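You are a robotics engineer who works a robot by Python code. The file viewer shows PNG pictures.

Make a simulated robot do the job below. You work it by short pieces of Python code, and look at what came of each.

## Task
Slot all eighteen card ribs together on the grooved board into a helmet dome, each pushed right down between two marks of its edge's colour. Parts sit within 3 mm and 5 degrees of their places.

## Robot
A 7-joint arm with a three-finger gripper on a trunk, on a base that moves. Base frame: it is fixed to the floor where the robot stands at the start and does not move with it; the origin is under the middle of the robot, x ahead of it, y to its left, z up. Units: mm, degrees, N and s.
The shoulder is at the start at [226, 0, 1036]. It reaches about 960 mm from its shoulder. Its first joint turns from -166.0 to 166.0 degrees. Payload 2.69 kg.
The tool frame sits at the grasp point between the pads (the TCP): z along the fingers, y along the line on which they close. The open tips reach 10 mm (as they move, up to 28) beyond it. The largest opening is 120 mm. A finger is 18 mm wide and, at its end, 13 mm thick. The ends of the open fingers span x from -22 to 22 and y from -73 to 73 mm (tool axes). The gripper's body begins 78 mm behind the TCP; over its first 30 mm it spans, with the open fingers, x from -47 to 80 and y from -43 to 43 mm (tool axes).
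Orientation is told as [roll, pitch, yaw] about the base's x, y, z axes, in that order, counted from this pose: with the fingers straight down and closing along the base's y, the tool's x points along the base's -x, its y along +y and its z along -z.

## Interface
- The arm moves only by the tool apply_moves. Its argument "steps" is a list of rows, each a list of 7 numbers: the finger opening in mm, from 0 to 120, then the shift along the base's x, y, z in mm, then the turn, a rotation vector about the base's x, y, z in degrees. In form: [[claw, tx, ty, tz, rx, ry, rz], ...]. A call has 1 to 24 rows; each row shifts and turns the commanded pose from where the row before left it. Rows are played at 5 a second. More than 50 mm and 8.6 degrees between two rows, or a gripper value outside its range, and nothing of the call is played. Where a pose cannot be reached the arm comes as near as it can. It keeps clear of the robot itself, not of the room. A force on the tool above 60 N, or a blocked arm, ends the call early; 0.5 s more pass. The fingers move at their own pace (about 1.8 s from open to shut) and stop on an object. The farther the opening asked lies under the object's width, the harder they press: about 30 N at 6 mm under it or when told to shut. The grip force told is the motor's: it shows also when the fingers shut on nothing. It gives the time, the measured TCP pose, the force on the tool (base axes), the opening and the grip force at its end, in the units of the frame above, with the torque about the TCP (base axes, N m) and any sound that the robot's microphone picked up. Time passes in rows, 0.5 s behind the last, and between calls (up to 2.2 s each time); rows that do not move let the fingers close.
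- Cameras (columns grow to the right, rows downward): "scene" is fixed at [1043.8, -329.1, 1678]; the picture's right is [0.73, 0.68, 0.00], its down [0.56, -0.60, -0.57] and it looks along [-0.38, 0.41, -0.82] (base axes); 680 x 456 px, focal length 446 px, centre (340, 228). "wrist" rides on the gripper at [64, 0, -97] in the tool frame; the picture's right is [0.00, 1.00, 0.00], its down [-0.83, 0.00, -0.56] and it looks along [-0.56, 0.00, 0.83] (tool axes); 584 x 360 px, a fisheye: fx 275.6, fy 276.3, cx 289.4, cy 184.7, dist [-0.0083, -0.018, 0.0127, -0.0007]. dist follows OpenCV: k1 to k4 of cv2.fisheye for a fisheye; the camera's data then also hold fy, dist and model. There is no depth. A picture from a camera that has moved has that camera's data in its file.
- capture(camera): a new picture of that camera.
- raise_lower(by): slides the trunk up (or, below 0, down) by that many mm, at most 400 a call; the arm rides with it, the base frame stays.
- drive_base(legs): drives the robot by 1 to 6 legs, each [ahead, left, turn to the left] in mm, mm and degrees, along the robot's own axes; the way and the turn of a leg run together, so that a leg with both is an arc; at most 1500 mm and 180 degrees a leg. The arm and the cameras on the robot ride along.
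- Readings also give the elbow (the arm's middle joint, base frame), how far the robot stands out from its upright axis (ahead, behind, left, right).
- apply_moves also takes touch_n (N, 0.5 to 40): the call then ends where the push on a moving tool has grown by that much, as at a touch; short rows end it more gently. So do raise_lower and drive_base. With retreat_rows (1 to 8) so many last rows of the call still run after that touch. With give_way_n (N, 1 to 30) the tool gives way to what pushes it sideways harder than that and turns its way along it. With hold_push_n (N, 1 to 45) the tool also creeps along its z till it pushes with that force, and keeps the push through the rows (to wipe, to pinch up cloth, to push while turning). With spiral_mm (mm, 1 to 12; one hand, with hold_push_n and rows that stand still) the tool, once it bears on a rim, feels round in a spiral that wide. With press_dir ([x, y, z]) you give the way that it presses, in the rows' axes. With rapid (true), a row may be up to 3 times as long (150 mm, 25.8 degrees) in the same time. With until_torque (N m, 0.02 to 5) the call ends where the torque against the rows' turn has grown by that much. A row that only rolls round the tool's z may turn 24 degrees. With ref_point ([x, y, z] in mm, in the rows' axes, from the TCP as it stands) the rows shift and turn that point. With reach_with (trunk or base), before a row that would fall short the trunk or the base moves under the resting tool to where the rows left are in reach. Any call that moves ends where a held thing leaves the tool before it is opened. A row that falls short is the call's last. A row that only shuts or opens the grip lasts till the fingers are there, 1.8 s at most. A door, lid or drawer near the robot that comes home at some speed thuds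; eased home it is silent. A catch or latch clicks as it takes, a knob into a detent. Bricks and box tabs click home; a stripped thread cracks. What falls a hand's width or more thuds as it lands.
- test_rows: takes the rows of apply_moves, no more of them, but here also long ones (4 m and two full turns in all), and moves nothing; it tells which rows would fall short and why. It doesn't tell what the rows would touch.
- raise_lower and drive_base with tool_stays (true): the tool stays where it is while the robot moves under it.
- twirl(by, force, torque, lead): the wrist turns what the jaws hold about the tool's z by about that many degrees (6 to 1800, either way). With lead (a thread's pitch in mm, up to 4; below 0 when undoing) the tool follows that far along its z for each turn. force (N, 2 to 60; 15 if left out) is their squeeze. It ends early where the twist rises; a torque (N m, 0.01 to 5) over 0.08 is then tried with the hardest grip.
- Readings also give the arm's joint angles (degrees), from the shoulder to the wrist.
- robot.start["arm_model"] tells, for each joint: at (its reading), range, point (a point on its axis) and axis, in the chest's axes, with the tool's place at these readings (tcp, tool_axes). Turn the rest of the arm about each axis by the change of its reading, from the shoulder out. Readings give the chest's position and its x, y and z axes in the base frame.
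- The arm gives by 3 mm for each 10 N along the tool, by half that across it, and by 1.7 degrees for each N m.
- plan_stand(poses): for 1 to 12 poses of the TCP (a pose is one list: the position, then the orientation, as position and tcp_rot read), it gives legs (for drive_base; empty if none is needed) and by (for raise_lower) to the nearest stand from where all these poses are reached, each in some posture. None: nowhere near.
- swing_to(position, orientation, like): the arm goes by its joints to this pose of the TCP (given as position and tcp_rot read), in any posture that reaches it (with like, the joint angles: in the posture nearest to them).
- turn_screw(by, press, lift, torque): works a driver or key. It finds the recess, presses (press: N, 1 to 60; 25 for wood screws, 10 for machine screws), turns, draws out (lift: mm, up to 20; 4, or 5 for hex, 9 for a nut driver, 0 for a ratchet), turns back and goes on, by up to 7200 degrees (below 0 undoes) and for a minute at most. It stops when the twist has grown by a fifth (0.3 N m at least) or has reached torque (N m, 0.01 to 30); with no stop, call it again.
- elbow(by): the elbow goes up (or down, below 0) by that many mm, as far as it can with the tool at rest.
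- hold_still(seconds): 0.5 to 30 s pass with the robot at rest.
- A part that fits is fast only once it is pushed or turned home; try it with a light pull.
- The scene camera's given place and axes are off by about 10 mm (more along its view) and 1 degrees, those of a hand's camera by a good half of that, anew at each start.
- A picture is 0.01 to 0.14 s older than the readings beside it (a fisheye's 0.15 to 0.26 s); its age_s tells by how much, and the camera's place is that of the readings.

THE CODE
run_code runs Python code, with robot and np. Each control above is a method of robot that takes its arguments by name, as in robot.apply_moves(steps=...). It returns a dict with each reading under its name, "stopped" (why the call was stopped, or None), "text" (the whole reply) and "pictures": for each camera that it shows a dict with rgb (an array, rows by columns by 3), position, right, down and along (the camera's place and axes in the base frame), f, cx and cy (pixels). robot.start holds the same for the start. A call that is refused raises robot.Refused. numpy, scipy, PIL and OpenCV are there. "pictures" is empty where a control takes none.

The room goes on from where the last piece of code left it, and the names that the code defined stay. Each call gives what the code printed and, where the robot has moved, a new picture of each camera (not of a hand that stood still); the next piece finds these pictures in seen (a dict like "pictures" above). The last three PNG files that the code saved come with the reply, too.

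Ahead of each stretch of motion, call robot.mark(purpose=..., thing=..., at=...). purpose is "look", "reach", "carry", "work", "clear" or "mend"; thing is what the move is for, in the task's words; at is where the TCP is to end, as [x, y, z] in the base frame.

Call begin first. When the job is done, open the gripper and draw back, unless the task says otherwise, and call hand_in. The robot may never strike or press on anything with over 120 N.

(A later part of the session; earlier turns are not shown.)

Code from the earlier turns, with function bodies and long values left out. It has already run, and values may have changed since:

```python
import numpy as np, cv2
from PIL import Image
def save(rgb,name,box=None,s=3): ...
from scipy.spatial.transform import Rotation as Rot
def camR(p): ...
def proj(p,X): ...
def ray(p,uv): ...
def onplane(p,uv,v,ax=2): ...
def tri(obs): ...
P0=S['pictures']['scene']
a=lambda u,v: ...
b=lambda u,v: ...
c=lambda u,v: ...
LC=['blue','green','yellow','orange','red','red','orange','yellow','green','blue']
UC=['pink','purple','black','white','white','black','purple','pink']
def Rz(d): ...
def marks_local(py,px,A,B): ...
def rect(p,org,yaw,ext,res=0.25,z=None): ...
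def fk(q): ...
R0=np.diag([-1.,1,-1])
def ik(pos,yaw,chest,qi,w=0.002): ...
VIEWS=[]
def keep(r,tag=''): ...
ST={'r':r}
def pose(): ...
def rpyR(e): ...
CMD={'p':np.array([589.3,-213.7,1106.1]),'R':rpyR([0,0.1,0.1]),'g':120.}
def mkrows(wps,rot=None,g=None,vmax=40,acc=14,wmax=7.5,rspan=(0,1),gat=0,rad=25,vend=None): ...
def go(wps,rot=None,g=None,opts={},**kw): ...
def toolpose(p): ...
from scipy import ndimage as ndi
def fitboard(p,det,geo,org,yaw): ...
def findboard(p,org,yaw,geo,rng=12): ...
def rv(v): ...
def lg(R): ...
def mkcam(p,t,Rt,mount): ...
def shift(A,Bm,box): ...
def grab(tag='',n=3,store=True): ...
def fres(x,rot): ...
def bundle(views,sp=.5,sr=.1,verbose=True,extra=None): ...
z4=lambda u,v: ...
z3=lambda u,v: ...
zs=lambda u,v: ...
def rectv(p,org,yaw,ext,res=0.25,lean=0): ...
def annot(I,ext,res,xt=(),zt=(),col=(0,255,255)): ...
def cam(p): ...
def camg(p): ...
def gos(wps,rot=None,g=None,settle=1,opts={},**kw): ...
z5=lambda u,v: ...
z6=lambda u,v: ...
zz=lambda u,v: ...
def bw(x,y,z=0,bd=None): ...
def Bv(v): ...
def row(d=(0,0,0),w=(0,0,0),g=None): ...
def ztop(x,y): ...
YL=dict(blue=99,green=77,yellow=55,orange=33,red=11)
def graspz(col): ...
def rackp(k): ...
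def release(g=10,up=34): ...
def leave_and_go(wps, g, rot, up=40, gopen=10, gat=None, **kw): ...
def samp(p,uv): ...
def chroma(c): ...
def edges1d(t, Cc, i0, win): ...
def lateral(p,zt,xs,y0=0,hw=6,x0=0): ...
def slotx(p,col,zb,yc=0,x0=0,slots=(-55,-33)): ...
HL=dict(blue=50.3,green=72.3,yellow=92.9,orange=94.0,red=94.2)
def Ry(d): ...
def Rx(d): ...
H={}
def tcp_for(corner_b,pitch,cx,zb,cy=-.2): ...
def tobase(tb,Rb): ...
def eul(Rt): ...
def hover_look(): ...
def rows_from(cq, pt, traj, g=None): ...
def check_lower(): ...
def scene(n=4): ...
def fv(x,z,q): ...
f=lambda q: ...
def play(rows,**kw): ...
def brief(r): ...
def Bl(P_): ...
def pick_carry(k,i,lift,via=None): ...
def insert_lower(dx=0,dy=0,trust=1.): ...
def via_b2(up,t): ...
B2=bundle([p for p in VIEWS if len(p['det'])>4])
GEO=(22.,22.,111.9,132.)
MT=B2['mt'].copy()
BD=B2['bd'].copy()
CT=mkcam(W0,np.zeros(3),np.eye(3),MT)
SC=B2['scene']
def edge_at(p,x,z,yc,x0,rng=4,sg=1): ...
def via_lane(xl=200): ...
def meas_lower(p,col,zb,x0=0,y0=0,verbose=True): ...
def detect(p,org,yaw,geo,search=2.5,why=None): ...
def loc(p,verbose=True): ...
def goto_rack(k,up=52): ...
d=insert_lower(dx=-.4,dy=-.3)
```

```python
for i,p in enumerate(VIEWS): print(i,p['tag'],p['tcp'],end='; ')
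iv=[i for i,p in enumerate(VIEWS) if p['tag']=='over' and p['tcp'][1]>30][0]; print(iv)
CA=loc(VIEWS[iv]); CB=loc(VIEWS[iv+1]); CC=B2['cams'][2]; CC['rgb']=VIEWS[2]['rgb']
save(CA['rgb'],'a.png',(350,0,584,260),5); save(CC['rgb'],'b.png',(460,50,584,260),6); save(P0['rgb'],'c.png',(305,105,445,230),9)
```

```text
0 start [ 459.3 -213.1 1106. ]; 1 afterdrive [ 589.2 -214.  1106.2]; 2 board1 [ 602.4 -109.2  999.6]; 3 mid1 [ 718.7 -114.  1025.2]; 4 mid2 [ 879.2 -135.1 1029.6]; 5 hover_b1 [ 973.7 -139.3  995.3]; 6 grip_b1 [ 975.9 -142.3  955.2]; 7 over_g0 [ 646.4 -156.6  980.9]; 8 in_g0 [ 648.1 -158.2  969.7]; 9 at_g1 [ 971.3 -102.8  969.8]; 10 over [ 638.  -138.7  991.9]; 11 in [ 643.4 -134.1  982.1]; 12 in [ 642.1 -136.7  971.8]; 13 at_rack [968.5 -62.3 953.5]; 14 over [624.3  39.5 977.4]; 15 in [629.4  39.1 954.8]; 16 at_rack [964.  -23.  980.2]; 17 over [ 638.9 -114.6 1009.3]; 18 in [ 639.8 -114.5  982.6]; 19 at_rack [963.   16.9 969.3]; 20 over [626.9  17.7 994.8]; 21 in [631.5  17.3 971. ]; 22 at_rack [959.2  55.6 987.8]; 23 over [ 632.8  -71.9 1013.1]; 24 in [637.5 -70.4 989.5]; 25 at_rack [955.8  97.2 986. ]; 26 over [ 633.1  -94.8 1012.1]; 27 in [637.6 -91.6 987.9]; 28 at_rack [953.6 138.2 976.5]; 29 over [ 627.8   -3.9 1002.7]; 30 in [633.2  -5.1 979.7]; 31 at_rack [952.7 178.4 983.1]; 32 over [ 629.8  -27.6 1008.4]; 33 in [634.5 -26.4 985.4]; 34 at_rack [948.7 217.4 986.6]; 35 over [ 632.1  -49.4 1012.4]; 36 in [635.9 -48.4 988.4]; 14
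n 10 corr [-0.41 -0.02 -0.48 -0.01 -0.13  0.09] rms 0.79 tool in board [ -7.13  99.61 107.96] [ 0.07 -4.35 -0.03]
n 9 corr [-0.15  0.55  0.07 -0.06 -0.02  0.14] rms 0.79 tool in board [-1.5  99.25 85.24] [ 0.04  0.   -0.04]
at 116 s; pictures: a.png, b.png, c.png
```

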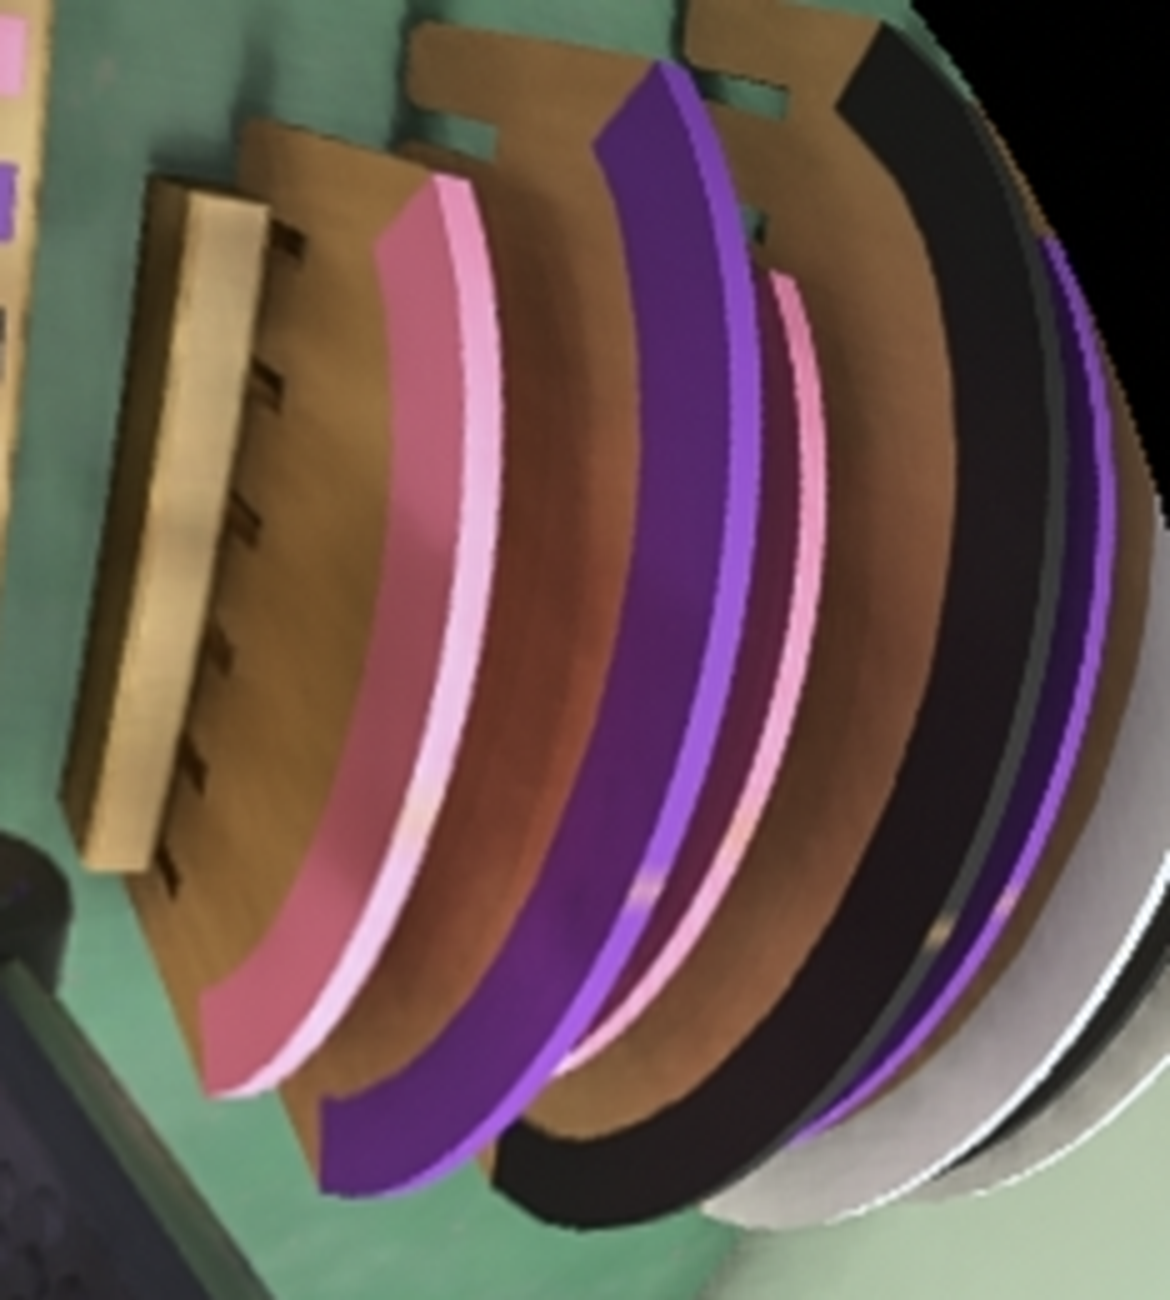

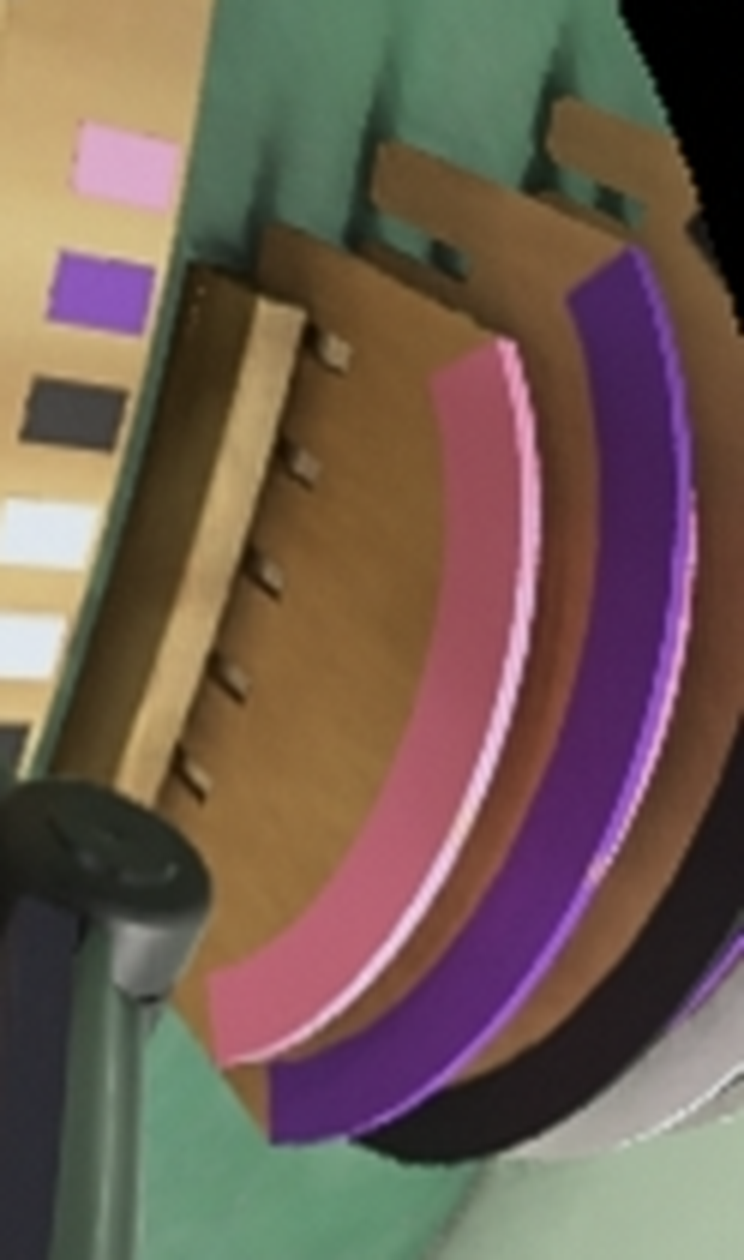

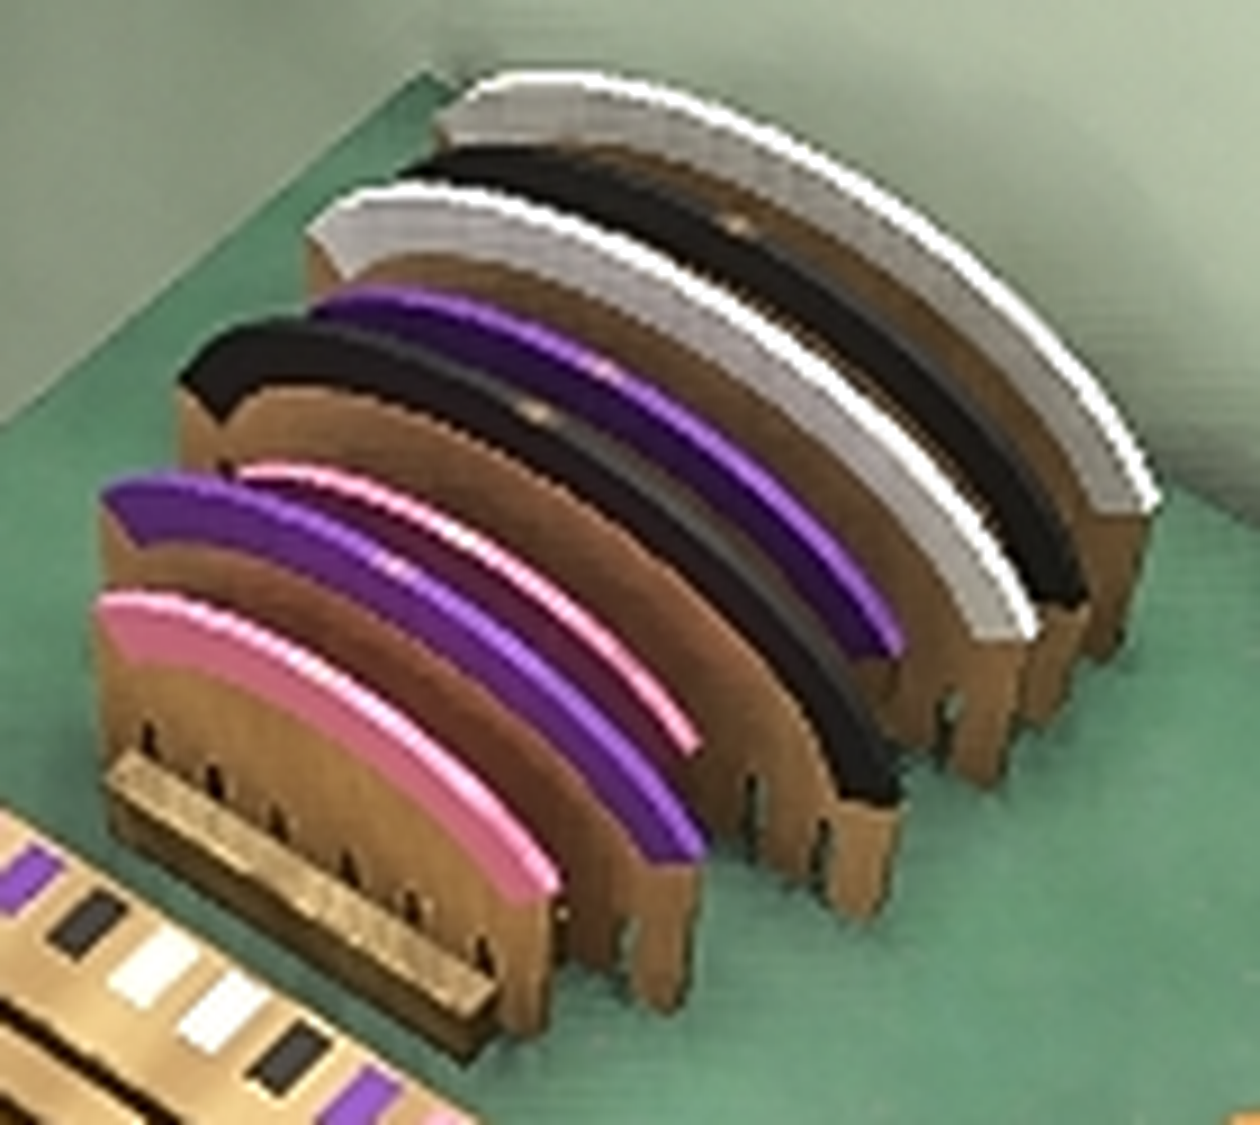

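```python
za=lambda u,v:(CA,np.array([350+u/5-.5,v/5-.5])); zc=lambda u,v:(CC,np.array([460+u/6-.5,50+v/6-.5])); zs=lambda u,v:(SC,np.array([305+u/9-.5,105+v/9-.5]))
FE=dict(rack_n=[za(190,195),zc(258,296),zs(106,777)],rack_f=[za(82,868),zs(467,1012)],
pink_n=[za(433,173),zc(498,338),zs(97,604)],pink_f=[za(210,1098),zc(222,1066),zs(548,897)],pink_bn=[za(374,250),zc(429,378),zs(130,665)],pink_bf=[za(198,995),zc(206,985),zs(508,895)],
pur_n=[za(660,60),zc(628,245),zs(100,497)],pur_f=[za(320,1192),zc(271,1142),zs(700,861)],pur_bn=[za(592,146),zc(567,298),zs(137,548)],pur_bf=[za(319,1096),zc(268,1066),zs(648,864)],
blk_n=[za(882,22),zs(178,383)],blk_f=[za(491,1187),zs(897,806)],blk_bn=[za(835,106),zs(223,424)],pink2_n=[za(770,270),zs(232,474)])
for k,o in FE.items():
    X,e=tri(o); print(k,X,Bl(X),np.round(e,2))
```

```text
rack_n [566.44 105.22 870.14] [-59.82 169.36   0.64] [0.82 0.53 0.38]
rack_f [685.18 113.04 871.69] [ 59.17 168.75   2.19] [0.53 0.22]
pink_n [553.03 118.3  916.42] [-72.27 183.36  46.92] [1.3  0.04 0.33]
pink_f [697.   127.77 917.32] [ 72.01 182.61  47.82] [0.49 0.59 0.46]
pink_bn [565.22 117.99 904.29] [-60.14 182.19  34.79] [0.37 0.25 0.15]
pink_bf [685.62 125.66 906.3 ] [ 60.51 181.3   36.8 ] [1.36 1.06 0.62]
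pur_n [528.94 144.46 918.95] [-94.45 211.16  49.45] [0.42 0.22 0.23]
pur_f [717.78 158.31 918.96] [ 94.9  211.59  49.46] [0.61 0.27 0.19]
pur_bn [542.35 143.78 909.67] [-81.12 209.54  40.17] [0.19 0.2  0.04]
pur_bf [704.75 155.67 908.79] [ 81.71 209.88  39.29] [0.82 0.5  0.14]
blk_n [503.28 198.75 901.51] [-116.2   267.14   32.01] [0.34 0.12]
blk_f [735.32 215.2  902.87] [116.43 267.09  33.37] [0.38 0.2 ]
blk_bn [518.24 200.26 894.29] [-101.16  267.58   24.79] [0.54 0.19]
pink2_n [548.72 172.45 918.47] [-72.73 237.69  48.97] [0.88 0.28]
at 116 s; pictures: none, as the robot has not moved
```

```python
RU=['pink','purple','pink','black','purple','white','black','white']
ext=(-125,125,-8,120);res=0.36; T=[]
for cq_,k in ((CA,0),(CB,0),(CB,1),(CB,3),(SC,0),(SC,1),(SC,3),(SC,5)):
    o=bw(0,182.7+28.1*k,0); o[2]=853.3
    T.append(annot(rectv(cq_,o,BD[3],ext,res),ext,res,np.arange(-99,100,22),range(0,120,10)))
Image.fromarray(np.vstack([np.hstack(T[0:2]),np.hstack(T[2:4])])).save('a.png')
Image.fromarray(np.vstack([np.hstack(T[4:6]),np.hstack(T[6:8])])).save('b.png')
o=bw(0,182.7+28.1,0); o[2]=853.3; ext=(-105,-45,-8,75)
Image.fromarray(np.hstack([annot(rectv(q_,o,BD[3],ext,.1),ext,.1,np.arange(-99,-45,11),range(0,75,10)) for q_ in(CA,CB)])).save('c.png')
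```

```text
at 116 s; pictures: a.png, b.png, c.png
```

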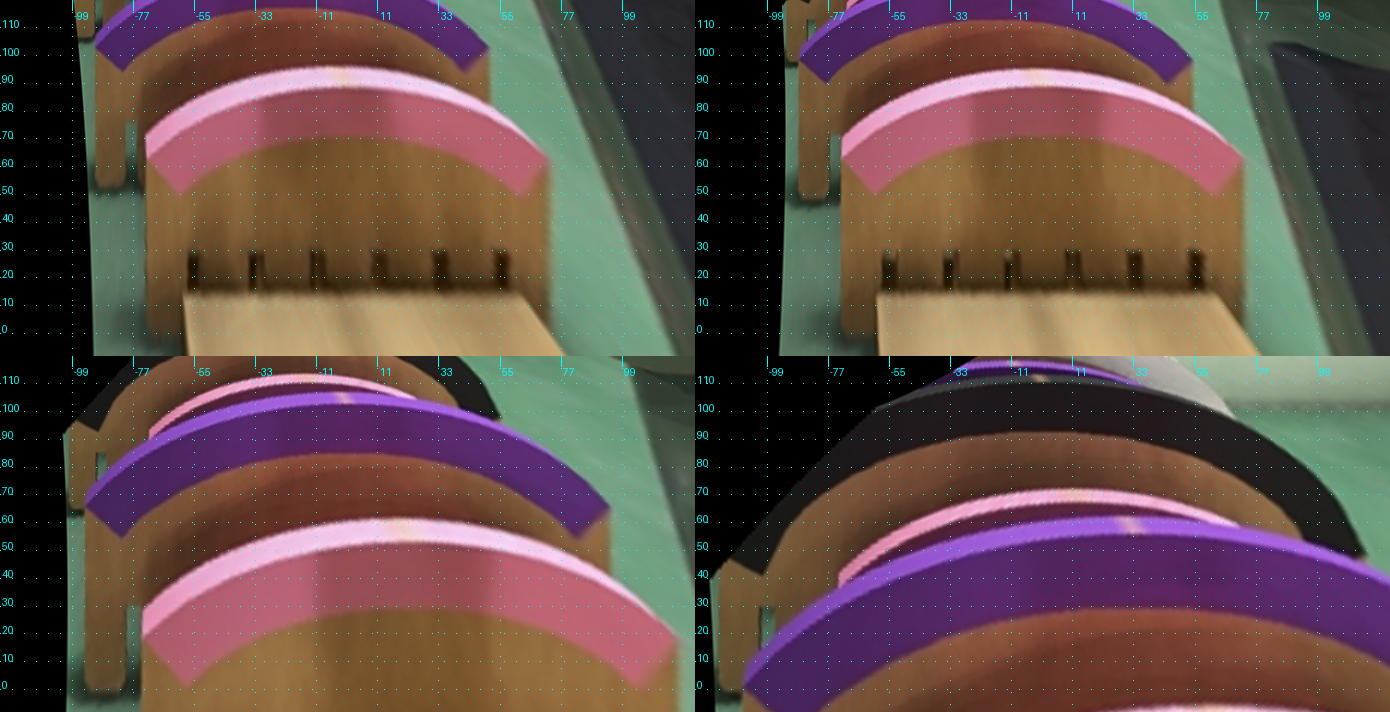

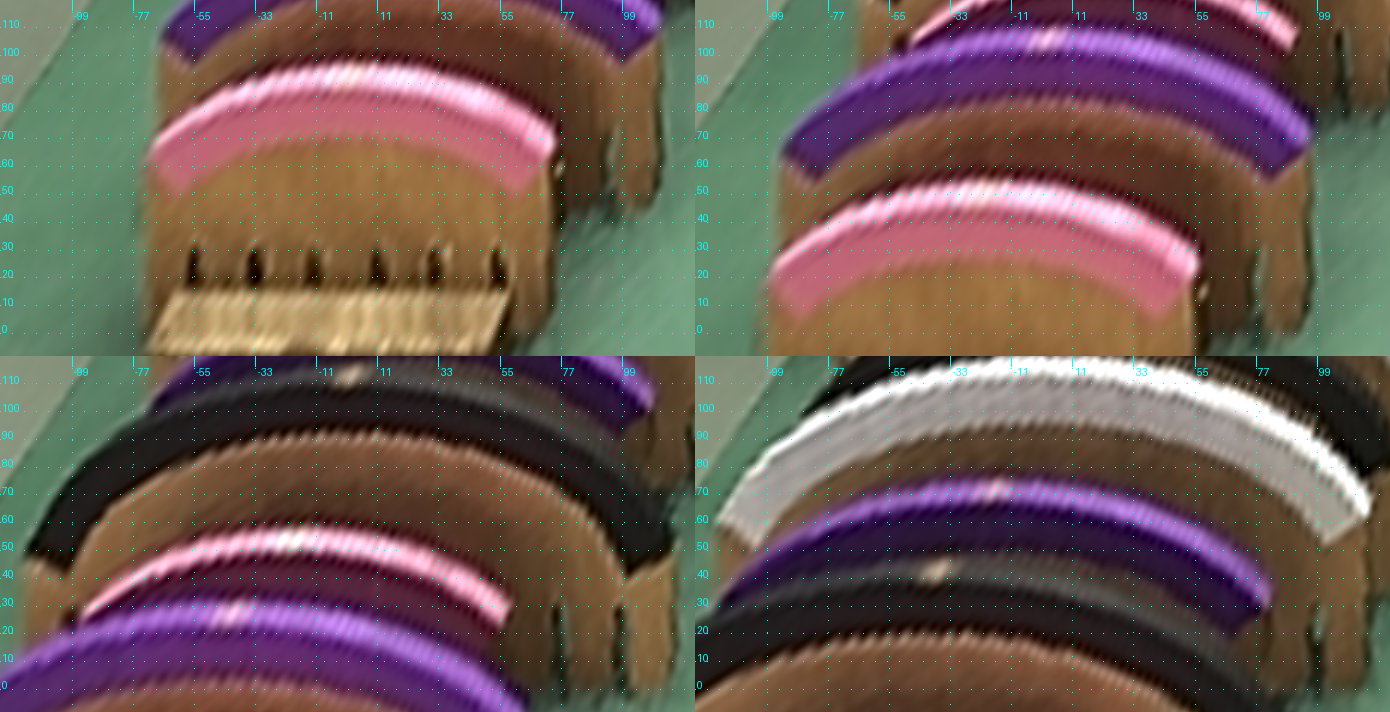

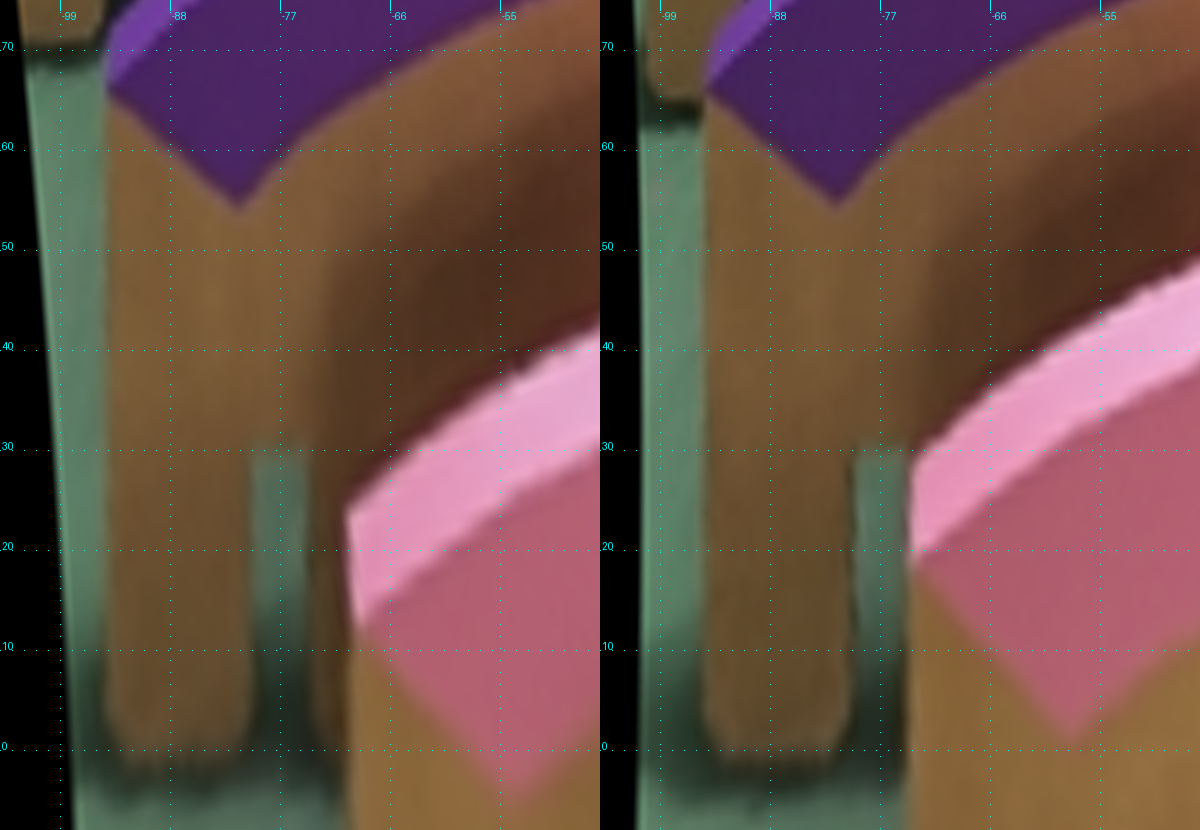

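```python
import time
HU=dict(pink=72.3,purple=94.5,black=116.5,white=116.5); XU=dict(pink=77,purple=55,black=33,white=11); DEP=14.5
RS=.1
def profile(kind,col):
    s_=np.arange(-125,125,RS); z_=np.arange(-1,135,RS); Sg,Zg=np.meshgrid(s_,z_,indexing='ij')
    f=(lambda s:ztop(s,YL[col])) if kind=='L' else (lambda s:ztop(XU[col],s)-DEP)
    hl=HL[col] if kind=='L' else HU[col]; top=f(Sg)
    ins=(np.abs(Sg)<hl)&(Zg>0)&(Zg<top)
    band=ndi.distance_transform_edt(Zg<top)*RS<18
    sc_=np.floor(Sg/22)*22+11; ds=np.abs(Sg-sc_); has=np.abs(sc_)<hl-8
    if kind=='L': cut=has&(Zg>45)&(ds<2.9+1.4*np.clip((Zg-(top-4))/4,0,1))
    else: cut=has&(Zg<30.5)&(ds<2.9+1.5*np.clip((4-Zg)/4,0,1))
    return (ins&~cut).astype(np.uint8)*(1+band.astype(np.uint8))
PROF={('L',c_):profile('L',c_) for c_ in YL}; PROF.update({('U',c_):profile('U',c_) for c_ in XU})
def lower_ribs(): return [dict(kind='L',col=LC[i],o=np.array([0,(i-4.5)*22,-DEP]),R=np.eye(3)) for i in range(10)]
def upper_rib(j,h=0): return dict(kind='U',col=UC[j],o=np.array([(j-3.5)*22,0,h]),R=Rz(90))
_RAY={}
def camrays(cq,box,ss):
    key=(cq.get('model'),box,ss)
    if key not in _RAY:
        u=(np.arange(box[0]*ss,box[2]*ss)+.5)/ss-.5; v=(np.arange(box[1]*ss,box[3]*ss)+.5)/ss-.5; U,V=np.meshgrid(u,v)
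        q=dict(cq); q['right'],q['down'],q['along']=np.eye(3); _RAY[key]=(ray(q,np.c_[U.ravel(),V.ravel()]).astype(np.float32),U.shape)
    return _RAY[key]
def render(cq,ribs,box,ss=2):
    dc,shp=camrays(cq,box,ss); Rb=Rz(BD[3]).T@camR(cq); o=Bl(cq['position']); D=dc@Rb.T.astype(np.float32)
    tb=np.where(D[:,2]<-.05,-o[2]/np.minimum(D[:,2],-.05),2000.); lab=np.zeros(len(D),np.int16)
    for n,rb in enumerate(ribs):
        Pf=PROF[(rb['kind'],rb['col'])]; ol=rb['R'].T@(o-rb['o']); Dl=D@rb['R'].astype(np.float32)
        with np.errstate(all='ignore'):
            ta=(-2.55-ol[1])/Dl[:,1]; tc=(2.55-ol[1])/Dl[:,1]; tz=(132-ol[2])/Dl[:,2]; tz0=(0-ol[2])/Dl[:,2]
        tf=np.minimum(ta,tc); t0=np.maximum(np.maximum(tf,np.where(Dl[:,2]<0,tz,0)),0); t1=np.minimum(np.minimum(np.maximum(ta,tc),tb),np.where(Dl[:,2]<0,tz0,500))
        idx=np.nonzero(t1>t0)[0]
        if not len(idx): continue
        ns=int(np.clip(np.percentile((t1-t0)[idx],90)/1.2,8,60)); act=idx
        for k in range(ns+1):
            t=t0[act]+(t1[act]-t0[act])*k/ns
            si=((ol[0]+Dl[act,0]*t+125)/RS).astype(int); zi=((ol[2]+Dl[act,2]*t+1)/RS).astype(int)
            okk=(si>=0)&(si<Pf.shape[0])&(zi>=0)&(zi<Pf.shape[1]); c_=np.where(okk,Pf[np.clip(si,0,Pf.shape[0]-1),np.clip(zi,0,Pf.shape[1]-1)],0)
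            h=c_>0; a_=act[h]; lab[a_]=1+n*4+(c_[h]-1)+2*((k>0)|(t0[a_]>tf[a_]+1e-3)); tb[a_]=t[h]; act=act[~h]
    return lab.reshape(shp),(o+D*tb[:,None]).reshape(*shp,3)
GM=np.zeros((360,584),np.uint8); cv2.fillPoly(GM,[np.array([(280,0),(303,0),(303,114),(331,116),(340,158),(368,166),(372,200),(400,228),(450,330),(450,360),(140,360),(220,226),(221,196),(240,190),(254,140),(280,138)])],1)
def overlay(cq,ribs,name,box=(60,0,524,260),s=3,p=None):
    lab,_=render(cq,ribs,box,s); I=np.array(Image.fromarray(cq['rgb']).crop(box).resize(lab.shape[::-1],Image.BICUBIC))
    g=np.where(lab>0,((lab-1)//4+1)*2+(lab-1)%2,0); e=(g!=np.roll(g,1,0))|(g!=np.roll(g,1,1)); I[e]=(I[e]*.4+np.array([0,255,255])*.6).astype(np.uint8); Image.fromarray(I).save(name)
def edge_terms(cq,ribs,box,mask):
    ss=2; lab,X=render(cq,ribs,box,ss); I=cq['rgb'][box[1]:box[3],box[0]:box[2]].astype(np.float32); h,w=I.shape[:2]
    pred=np.zeros_like(I); wsum=np.zeros((h,w),np.float32); bandc=np.zeros((h,w),np.float32); Vm=(1-mask[box[1]:box[3],box[0]:box[2]]).astype(np.float32)
    for l in np.unique(lab):
        cv_=cv2.GaussianBlur(cv2.resize((lab==l).astype(np.float32),(w,h),interpolation=cv2.INTER_AREA),(0,0),.55); wi=cv_**4*Vm
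        den=cv2.GaussianBlur(wi,(0,0),2.5)+1e-9; m=cv2.GaussianBlur(I*wi[...,None],(0,0),2.5)/den[...,None]
        pred+=cv_[...,None]*m
        if l>0 and (l-1)%2==1: bandc+=cv_
    pred=np.nan_to_num(pred); gu=cv2.Sobel(pred,-1,1,0,ksize=3)/8; gv=cv2.Sobel(pred,-1,0,1,ksize=3)/8
    dist=np.linalg.norm(X-Bl(cq['position']),axis=2); dm=ndi.minimum_filter(dist,5)[::ss,::ss]; lbm=lab[::ss,::ss]
    sel=(bandc>.1)&(np.hypot(np.linalg.norm(gu,axis=2),np.linalg.norm(gv,axis=2))>9)&(Vm>0)&(I.sum(2)>20)
    vv,uu=np.nonzero(sel); uv=np.c_[uu+box[0],vv+box[1]].astype(float); Xw=cq['position']+ray(cq,uv)*dm[sel][:,None]
    # owner rib of each pixel = nearest surface around it
    own=np.zeros(len(uv),int); best=np.full(len(uv),1e9)
    for dy in range(-2,3):
        for dx in range(-2,3):
            a_=np.clip(vv*ss+dy,0,lab.shape[0]-1); b_=np.clip(uu*ss+dx,0,lab.shape[1]-1); dd=dist[a_,b_]; bt=dd<best; best[bt]=dd[bt]; own[bt]=(lab[a_,b_][bt]-1)//4
    return uv,Xw,gu[sel],gv[sel],(I-pred)[sel],own
def loc2(p,ribs,box=(110,0,474,240),iters=4,verbose=True,mask=None):
    c0=camg(p); M,_=marks_local(*GEO); x=np.zeros(6); mask=GM if mask is None else mask
    cq=loc(p,False); x=np.r_[cq['t']-c0['t'],lg(cq['Rt']@c0['Rt'].T)]; x1=x.copy(); mk=lambda x:mkcam(p,c0['t']+x[:3],rv(x[3:])@c0['Rt'],MT)
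    ks=list(p['det']); Xm=M[ks]@Rz(BD[3]).T+BD[:3] if ks else None; Um=np.array([p['det'][k] for k in ks])
    for it in range(iters):
        cq=mk(x); uv,Xw,gu,gv,rs,own=edge_terms(cq,ribs,box,mask)
        J=np.stack([(proj(mk(x+np.eye(6)[k]*.01),Xw)-uv)/.01 for k in range(6)],2)
        A=-(gu[:,:,None]*J[:,None,0,:]+gv[:,:,None]*J[:,None,1,:]); gm=np.sqrt((gu**2+gv**2).sum(1)); w=1/(gm+12)/np.sqrt(1+(np.linalg.norm(rs,axis=1)/(gm+12))**2)
        sc_=1/.5/np.sqrt(len(uv)/60); A=(A*w[:,None,None]).reshape(-1,6)*sc_; bb=(rs*w[:,None]).ravel()*sc_*1.3
        sg=np.array([1.2,1.2,1.2,.1,.1,.1]); As=[A,np.diag(1/sg)]; bs=[bb,-x/sg]
        if ks:
            u0=proj(cq,Xm); Jm=np.stack([(proj(mk(x+np.eye(6)[k]*.01),Xm)-u0)/.01 for k in range(6)],2); e=Um-u0; wm=1/.3/np.sqrt(1+(np.linalg.norm(e,axis=1)/.6)**2)
            As.append((Jm*wm[:,None,None]).reshape(-1,6)); bs.append((e*wm[:,None]).ravel())
        dx=np.linalg.lstsq(np.vstack(As),np.concatenate(bs),rcond=None)[0]; x=x+dx
    cq=mk(x); cq['tb']=Bl(cq['t']); cq['Rb']=Rz(BD[3]).T@cq['Rt']
    if verbose: print('marks',len(ks),'px',len(uv),'marks-only corr',x1,'corr',x,'last step',dx[:3],'\n  tool in board',cq['tb'],Rot.from_matrix(cq['Rb']@R0).as_euler('xyz',degrees=True))
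    return cq
t0=time.time(); rb=lower_ribs(); del rb[5]
cq=loc2(VIEWS[35],rb); print(time.time()-t0); overlay(cq,rb,'a.png')
cq=loc2(VIEWS[36],rb)
p0=CMD['p']
def tr(pts,yaws):
    rows=[];a_=p0;y0=4.1
    for b_,y in zip(pts,yaws): rows.append([10,*(np.array(b_)-a_),0,0,y-y0]); a_=np.array(b_); y0=y
    print(robot.test_rows(steps=[[float(v) for v in r_] for r_ in rows])['text'])
tr([p0+[0,0,50],bw(0,185,160),bw(0,185,86),bw(0,185,230),bw(-77,0,230),bw(-77,0,130),bw(-77,0,170),bw(0,380,200),bw(0,380,110),bw(0,380,256),bw(0,250,256),bw(11,0,256),bw(11,0,140)],[4,4,4,4,-86,-86,-86,4,4,4,4,-86,-86])
```

```text
marks 3 px 12100 marks-only corr [-1.38  0.02 -0.94  0.01  0.01 -0.01] corr [-1.3  -0.04  0.05 -0.01  0.    0.01] last step [0.03 0.01 0.07] 
  tool in board [ -6.81   9.83 142.37] [-0.08 -1.9  -0.09]
10.257844686508179
marks 4 px 13132 marks-only corr [ 0.19  0.87 -1.76  0.04 -0.02 -0.07] corr [ 0.04  0.4  -0.49  0.09 -0.08 -0.08] last step [ 0.01 -0.05  0.19] 
  tool in board [ -0.89  11.2  118.98] [ 0.08 -0.15 -0.08]
every row is in reach
at 116 s; pictures: scene, wrist, a.png
```

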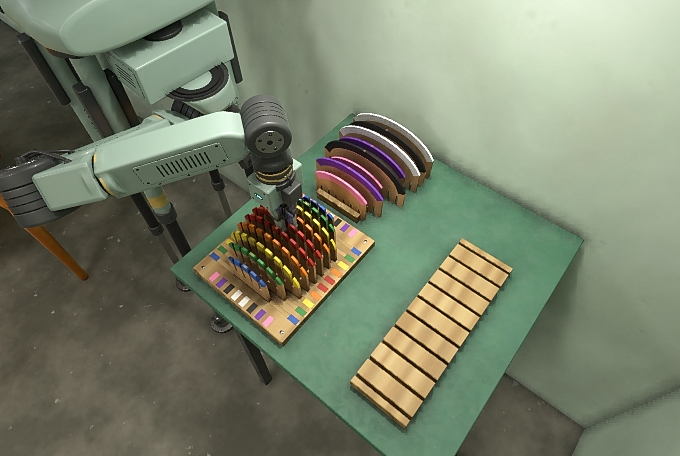

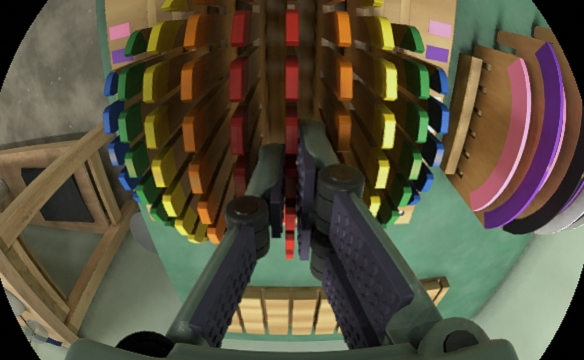

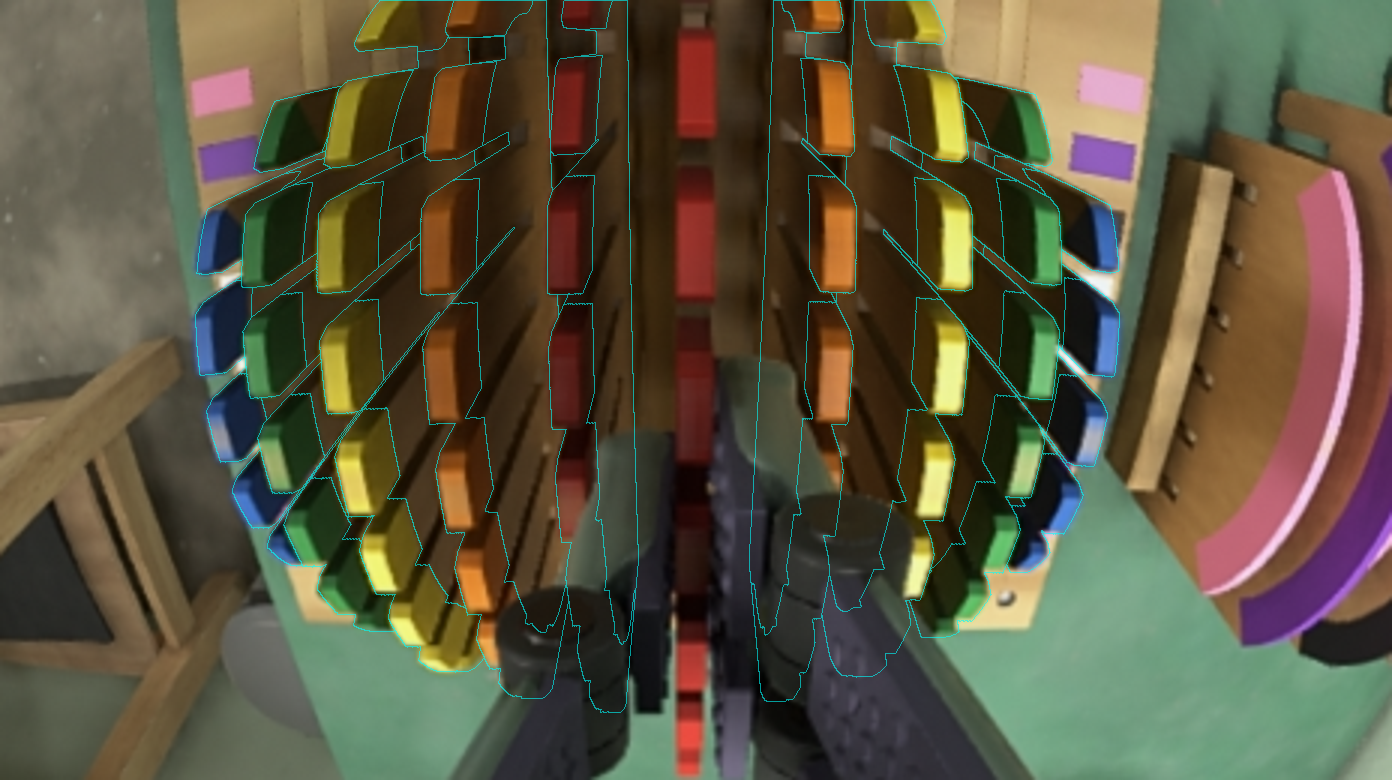

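```python
def utop(col,s=0): return ztop(XU[col],s)-DEP
GD=dict(pink=14,purple=16,black=16,white=16); UY0=185.3; UP=28.05; ZR=853.3
def urackp(k):
    col=RU[k]; t=bw(0,UY0+UP*k,0); t[2]=ZR+utop(col)-GD[col]+27; return t
def rack_edge(p,zrel,ys):
    # near top edge of the rack, in tool x
    out=[]
    for y in ys:
        xs=np.arange(54,66,.05); Cc=sum(samp(p,proj(CT,np.c_[xs,np.full(len(xs),y+d_),np.full(len(xs),zrel)])) for d_ in(-1.5,-.7,0,.7,1.5))/5
        f_=Cc[:,0]-Cc[:,1]*.75; g=-ndi.gaussian_filter1d(f_,8,order=1); j=30+np.argmax(g[30:-30]); out.append((y,xs[j],g[j]*20))
    return np.array(out)
def meas_upper(p,col,zb,y0=0,rack=False):
    L=lateral(p,lambda x:zb-utop(col,x),[-64,-52,-40,-28],y0); good=np.abs(L[:,2]-5.15)<1.1
    yc=np.median(L[good,1]) if good.any() else np.nan; print('lateral',L.round(2).tolist())
    xe=None
    if rack:
        E=rack_edge(p,zb-17.3,(-16,-12,-8,8,12)); print('rack edge',E.round(2).tolist()); g_=E[:,2]>.4*E[:,2].max(); xe=np.median(E[g_,1])-59.8
    return xe,yc
def goto_urack(k,up=50,gopen=9,W=None,rspan=(.15,.85),**kw):
    col=RU[k]; t=urackp(k)+[.8,.4,0]
    robot.mark(purpose="reach",thing=col+" rib",at=list(t))
    zc=max(CMD['p'][2]+up,t[2]+48,1036)
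    r=leave_and_go([np.r_[t[:2],zc],t],15,[0,-0.3,4.15],up=zc-CMD['p'][2],gopen=gopen,rad=16,vmax=44,acc=12,vend=6,rspan=rspan,**kw)
    p=grab('at_urack'); zb=r['position'][2]-ZR
    H['pre']=meas_upper(p,col,zb,0,True); print(H['pre'])
    save(p['rgb'],'a.png',(190,0,390,300),3)
goto_urack(0)
```

```text
t 118.7 pos [624.3, 124.3, 955.8] rot [0.0, 0.1, 4.0] F [-1.1, -0.1, -1.3] T [0.0, -0.02, 0.01] w 14.9 gf 0.0 q [50, 109, -67, 136, -60, 91, -94]
    cmd [625.8 125.8 956.3] [ 0.   -0.3   4.15] 
lateral [[-64.0, 0.06, 6.01], [-52.0, -0.02, 5.47], [-40.0, -0.02, 5.53], [-28.0, -0.01, 5.08]]
rack edge [[-16.0, 58.85, 8.44], [-12.0, 58.9, 12.95], [-8.0, 58.95, 13.05], [8.0, 59.4, 10.13], [12.0, 59.4, 11.35]]
(np.float64(-0.8500000000002785), np.float64(-0.017533876827583894))
at 119 s; pictures: scene, wrist, a.png
```

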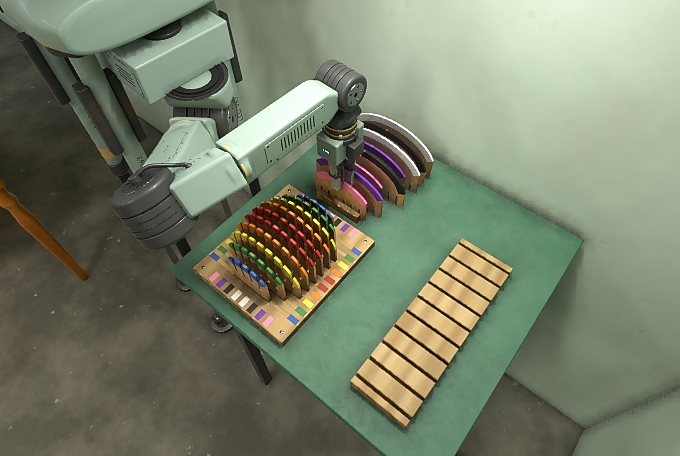

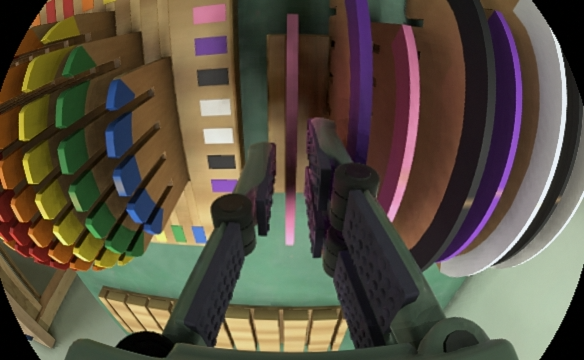

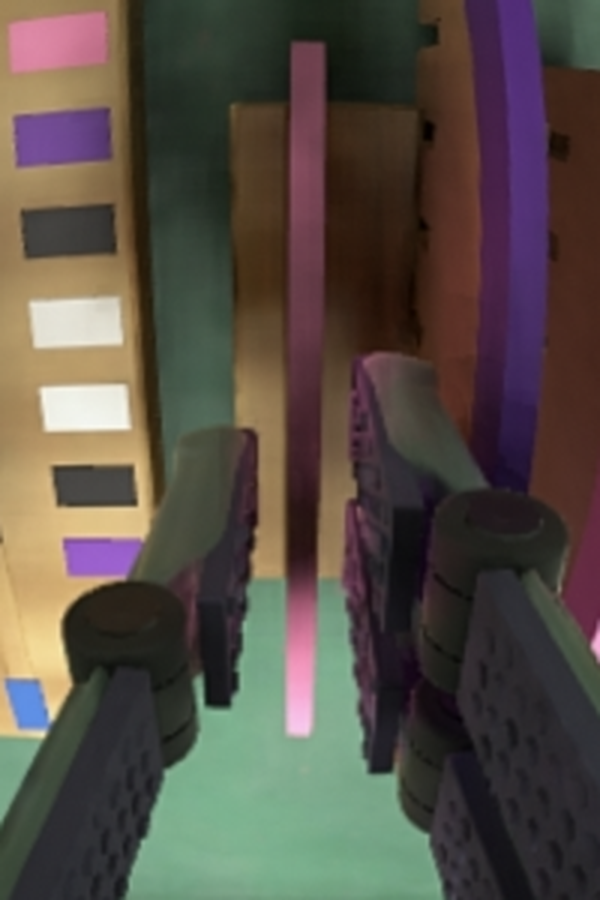

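```python
def mkrows(wps,rot=None,g=None,vmax=40,acc=14,wmax=8.0,rspan=(0,1),gat=0,rad=25,vend=None):
    pts=[CMD['p'].copy()]+[np.array(w,float) for w in wps]; P=[pts[0]]
    for i in range(1,len(pts)-1):
        a_,b_,c_=pts[i-1],pts[i],pts[i+1]; l1,l2=np.linalg.norm(b_-a_),np.linalg.norm(c_-b_); d=min(rad,l1/2,l2/2)
        if d<1e-6: continue
        s_,e_=b_+(a_-b_)*d/l1,b_+(c_-b_)*d/l2
        for t in np.linspace(0,1,12): P.append((1-t)**2*s_+2*t*(1-t)*b_+t*t*e_)
    P.append(pts[-1]);P=np.array(P)
    s=np.r_[0,np.cumsum(np.linalg.norm(np.diff(P,axis=0),axis=1))];L=s[-1]
    w_=np.zeros(3) if rot is None else lg(rpyR(rot)@CMD['R'].T); ang=np.linalg.norm(w_)
    if rspan[1]>1: rspan=(rspan[0]/L,rspan[1]/L)
    ss=np.linspace(0,L,600); ds=ss[1]; v=np.full(600,float(vmax)); inr=(ss>=rspan[0]*L)&(ss<=rspan[1]*L)
    if ang>1e-6: v[inr]=np.minimum(vmax,wmax*L*(rspan[1]-rspan[0])/ang)
    v[0]=acc*.5; v[-1]=(acc if vend is None else vend)*.4
    for k in range(1,600): v[k]=min(v[k],np.sqrt(v[k-1]**2+2*acc*ds))
    for k in range(598,-1,-1): v[k]=min(v[k],np.sqrt(v[k+1]**2+2*acc*ds))
    tt=np.r_[0,np.cumsum(2*ds/(v[1:]+v[:-1]))]; n=int(np.ceil(tt[-1])); sk=np.interp(np.linspace(0,tt[-1],n+1),tt,ss); fr=sk/L
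    Q=np.array([np.interp(sk,s,P[:,k]) for k in range(3)]).T; fa=np.clip((fr-rspan[0])/(rspan[1]-rspan[0]),0,1)
    return [[(g if (g is not None and fr[k+1]>=gat) else CMD['g']),*(Q[k+1]-Q[k]),*(w_*(fa[k+1]-fa[k]))] for k in range(n)]
RU90=Rz(-90)@R0
PLACED=[]
def lanetop(j): return ztop(max(abs((j-3.5)*22)-3,0),11)-DEP
def upick_carry(k,j):
    col=RU[k]; assert UC[j]==col
    xoff,dy=H['pre']; dy+=.2; z1=ST['r']['position'][2]
    robot.mark(purpose="reach",thing=col+" rib",at=list(CMD['p']+Bv([0,dy,0])))
    r=play(([row(Bv([0,dy,0]))] if abs(dy)>.9 else [])+[row(g=0),row(g=0)])
    if not 4<r['gripper_width']<6.2 or r['grasp_force']<20: print('BAD GRIP'); return
    zb=(r['position'][2]+z1)/2-ZR; p=grab('ugrip'); H['pg']=p
    xe,yc=meas_upper(p,col,zb,-.2,True); cg=camg(p); Rg=Rz(BD[3]).T@cg['Rt']
    print('in hand',xe,yc,'tool attitude at grasp',lg(Rg@R0))
    H.update(col=col,j=j,k=k,zb=zb,xm=xe,Rg=Rg)
    # bottom middle of the rib in the tool frame (the rack edge was seen 17 mm above it)
    H['pt']=np.array([xe,-.2,zb])
    tb=np.array([(j-3.5)*22,0,lanetop(j)+7])-RU90@H['pt']; t,Rt=tobase(tb,RU90)
    robot.mark(purpose="carry",thing=col+" rib",at=list(t))
    zc=max(995+zb,t[2]+4); up=np.r_[CMD['p'][:2],zc]; lift=zc-CMD['p'][2]; hor=np.linalg.norm(t[:2]-up[:2])
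    s0=lift-8+max(0,Bl(up)[1]-310)
    rows=mkrows([up,np.r_[t[:2],zc],t],rot=eul(Rt),vmax=46,acc=15,rad=16,vend=8,rspan=(s0,lift+hor-8))
    rows+=[row()]*min(2,24-len(rows)); print(len(rows))
    if len(rows)>24: play(rows[:12]); rows=rows[12:]+[row()]*2
    r=play(rows)
    return uhover()
def standing(): return lower_ribs()+[upper_rib(j) for j in PLACED]
def uhover(tag='uover'):
    p=grab(tag); cq=loc2(p,standing()); H['cq']=cq; col=H['col']
    meas_upper(p,col,H['zb'],-.2)
    for s in(1,0,-1): print('bottom',cq['tb']+cq['Rb']@(H['pt']+[s*HU[col],0,0]),end=' ')
    print('lane',(H['j']-3.5)*22)
    overlay(cq,standing(),'a.png'); return cq
cq=upick_carry(0,7)
```

```text
t 119.9 pos [624.9, 124.6, 957.5] rot [0.1, 0.0, 3.9] F [0.1, -0.12, -0.02] T [0.04, -0.05, -0.03] w 5.4 gf 28.8 q [50, 109, -67, 136, -60, 91, -94]
    cmd [625.8 125.8 956.3] [ 0.   -0.3   4.15] 
lateral [[-64.0, -0.32, 6.03], [-52.0, -0.29, 5.5], [-40.0, -0.17, 5.64], [-28.0, -0.1, 5.2]]
rack edge [[-16.0, 58.8, 9.17], [-12.0, 58.8, 14.26], [-8.0, 58.9, 14.45], [8.0, 59.1, 10.3], [12.0, 59.2, 10.32]]
in hand -0.9000000000002757 -0.2304518975422427 tool attitude at grasp [ 0.11  0.08 -0.13]
20
t 124.0 pos [713.9, -54.2, 1072.2] rot [0.1, 0.2, -85.7] F [0.11, -0.2, -0.6] T [0.01, -0.02, -0.01] w 5.4 gf 28.5 q [74, 113, -60, 114, -55, 105, -43]
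    cmd [ 715.1  -53.1 1071.8] [  0.     0.   -85.94] 
marks 8 px 9712 marks-only corr [ 0.09  0.39 -0.52  0.02  0.03  0.07] corr [ 0.25  0.61  0.03 -0.03  0.06  0.06] last step [-0.    0.    0.01] 
  tool in board [ 76.61   0.35 202.61] [  0.04   0.26 -89.72]
lateral [[-64.0, -0.52, 5.5], [-52.0, -0.41, 5.77], [-40.0, -0.34, 5.74], [-28.0, -0.27, 5.79]]
bottom [76.13 72.22 99.59] bottom [76.49 -0.08 99.26] bottom [ 76.84 -72.38  98.93] lane 77.0
at 124 s; pictures: scene, wrist, a.png
```

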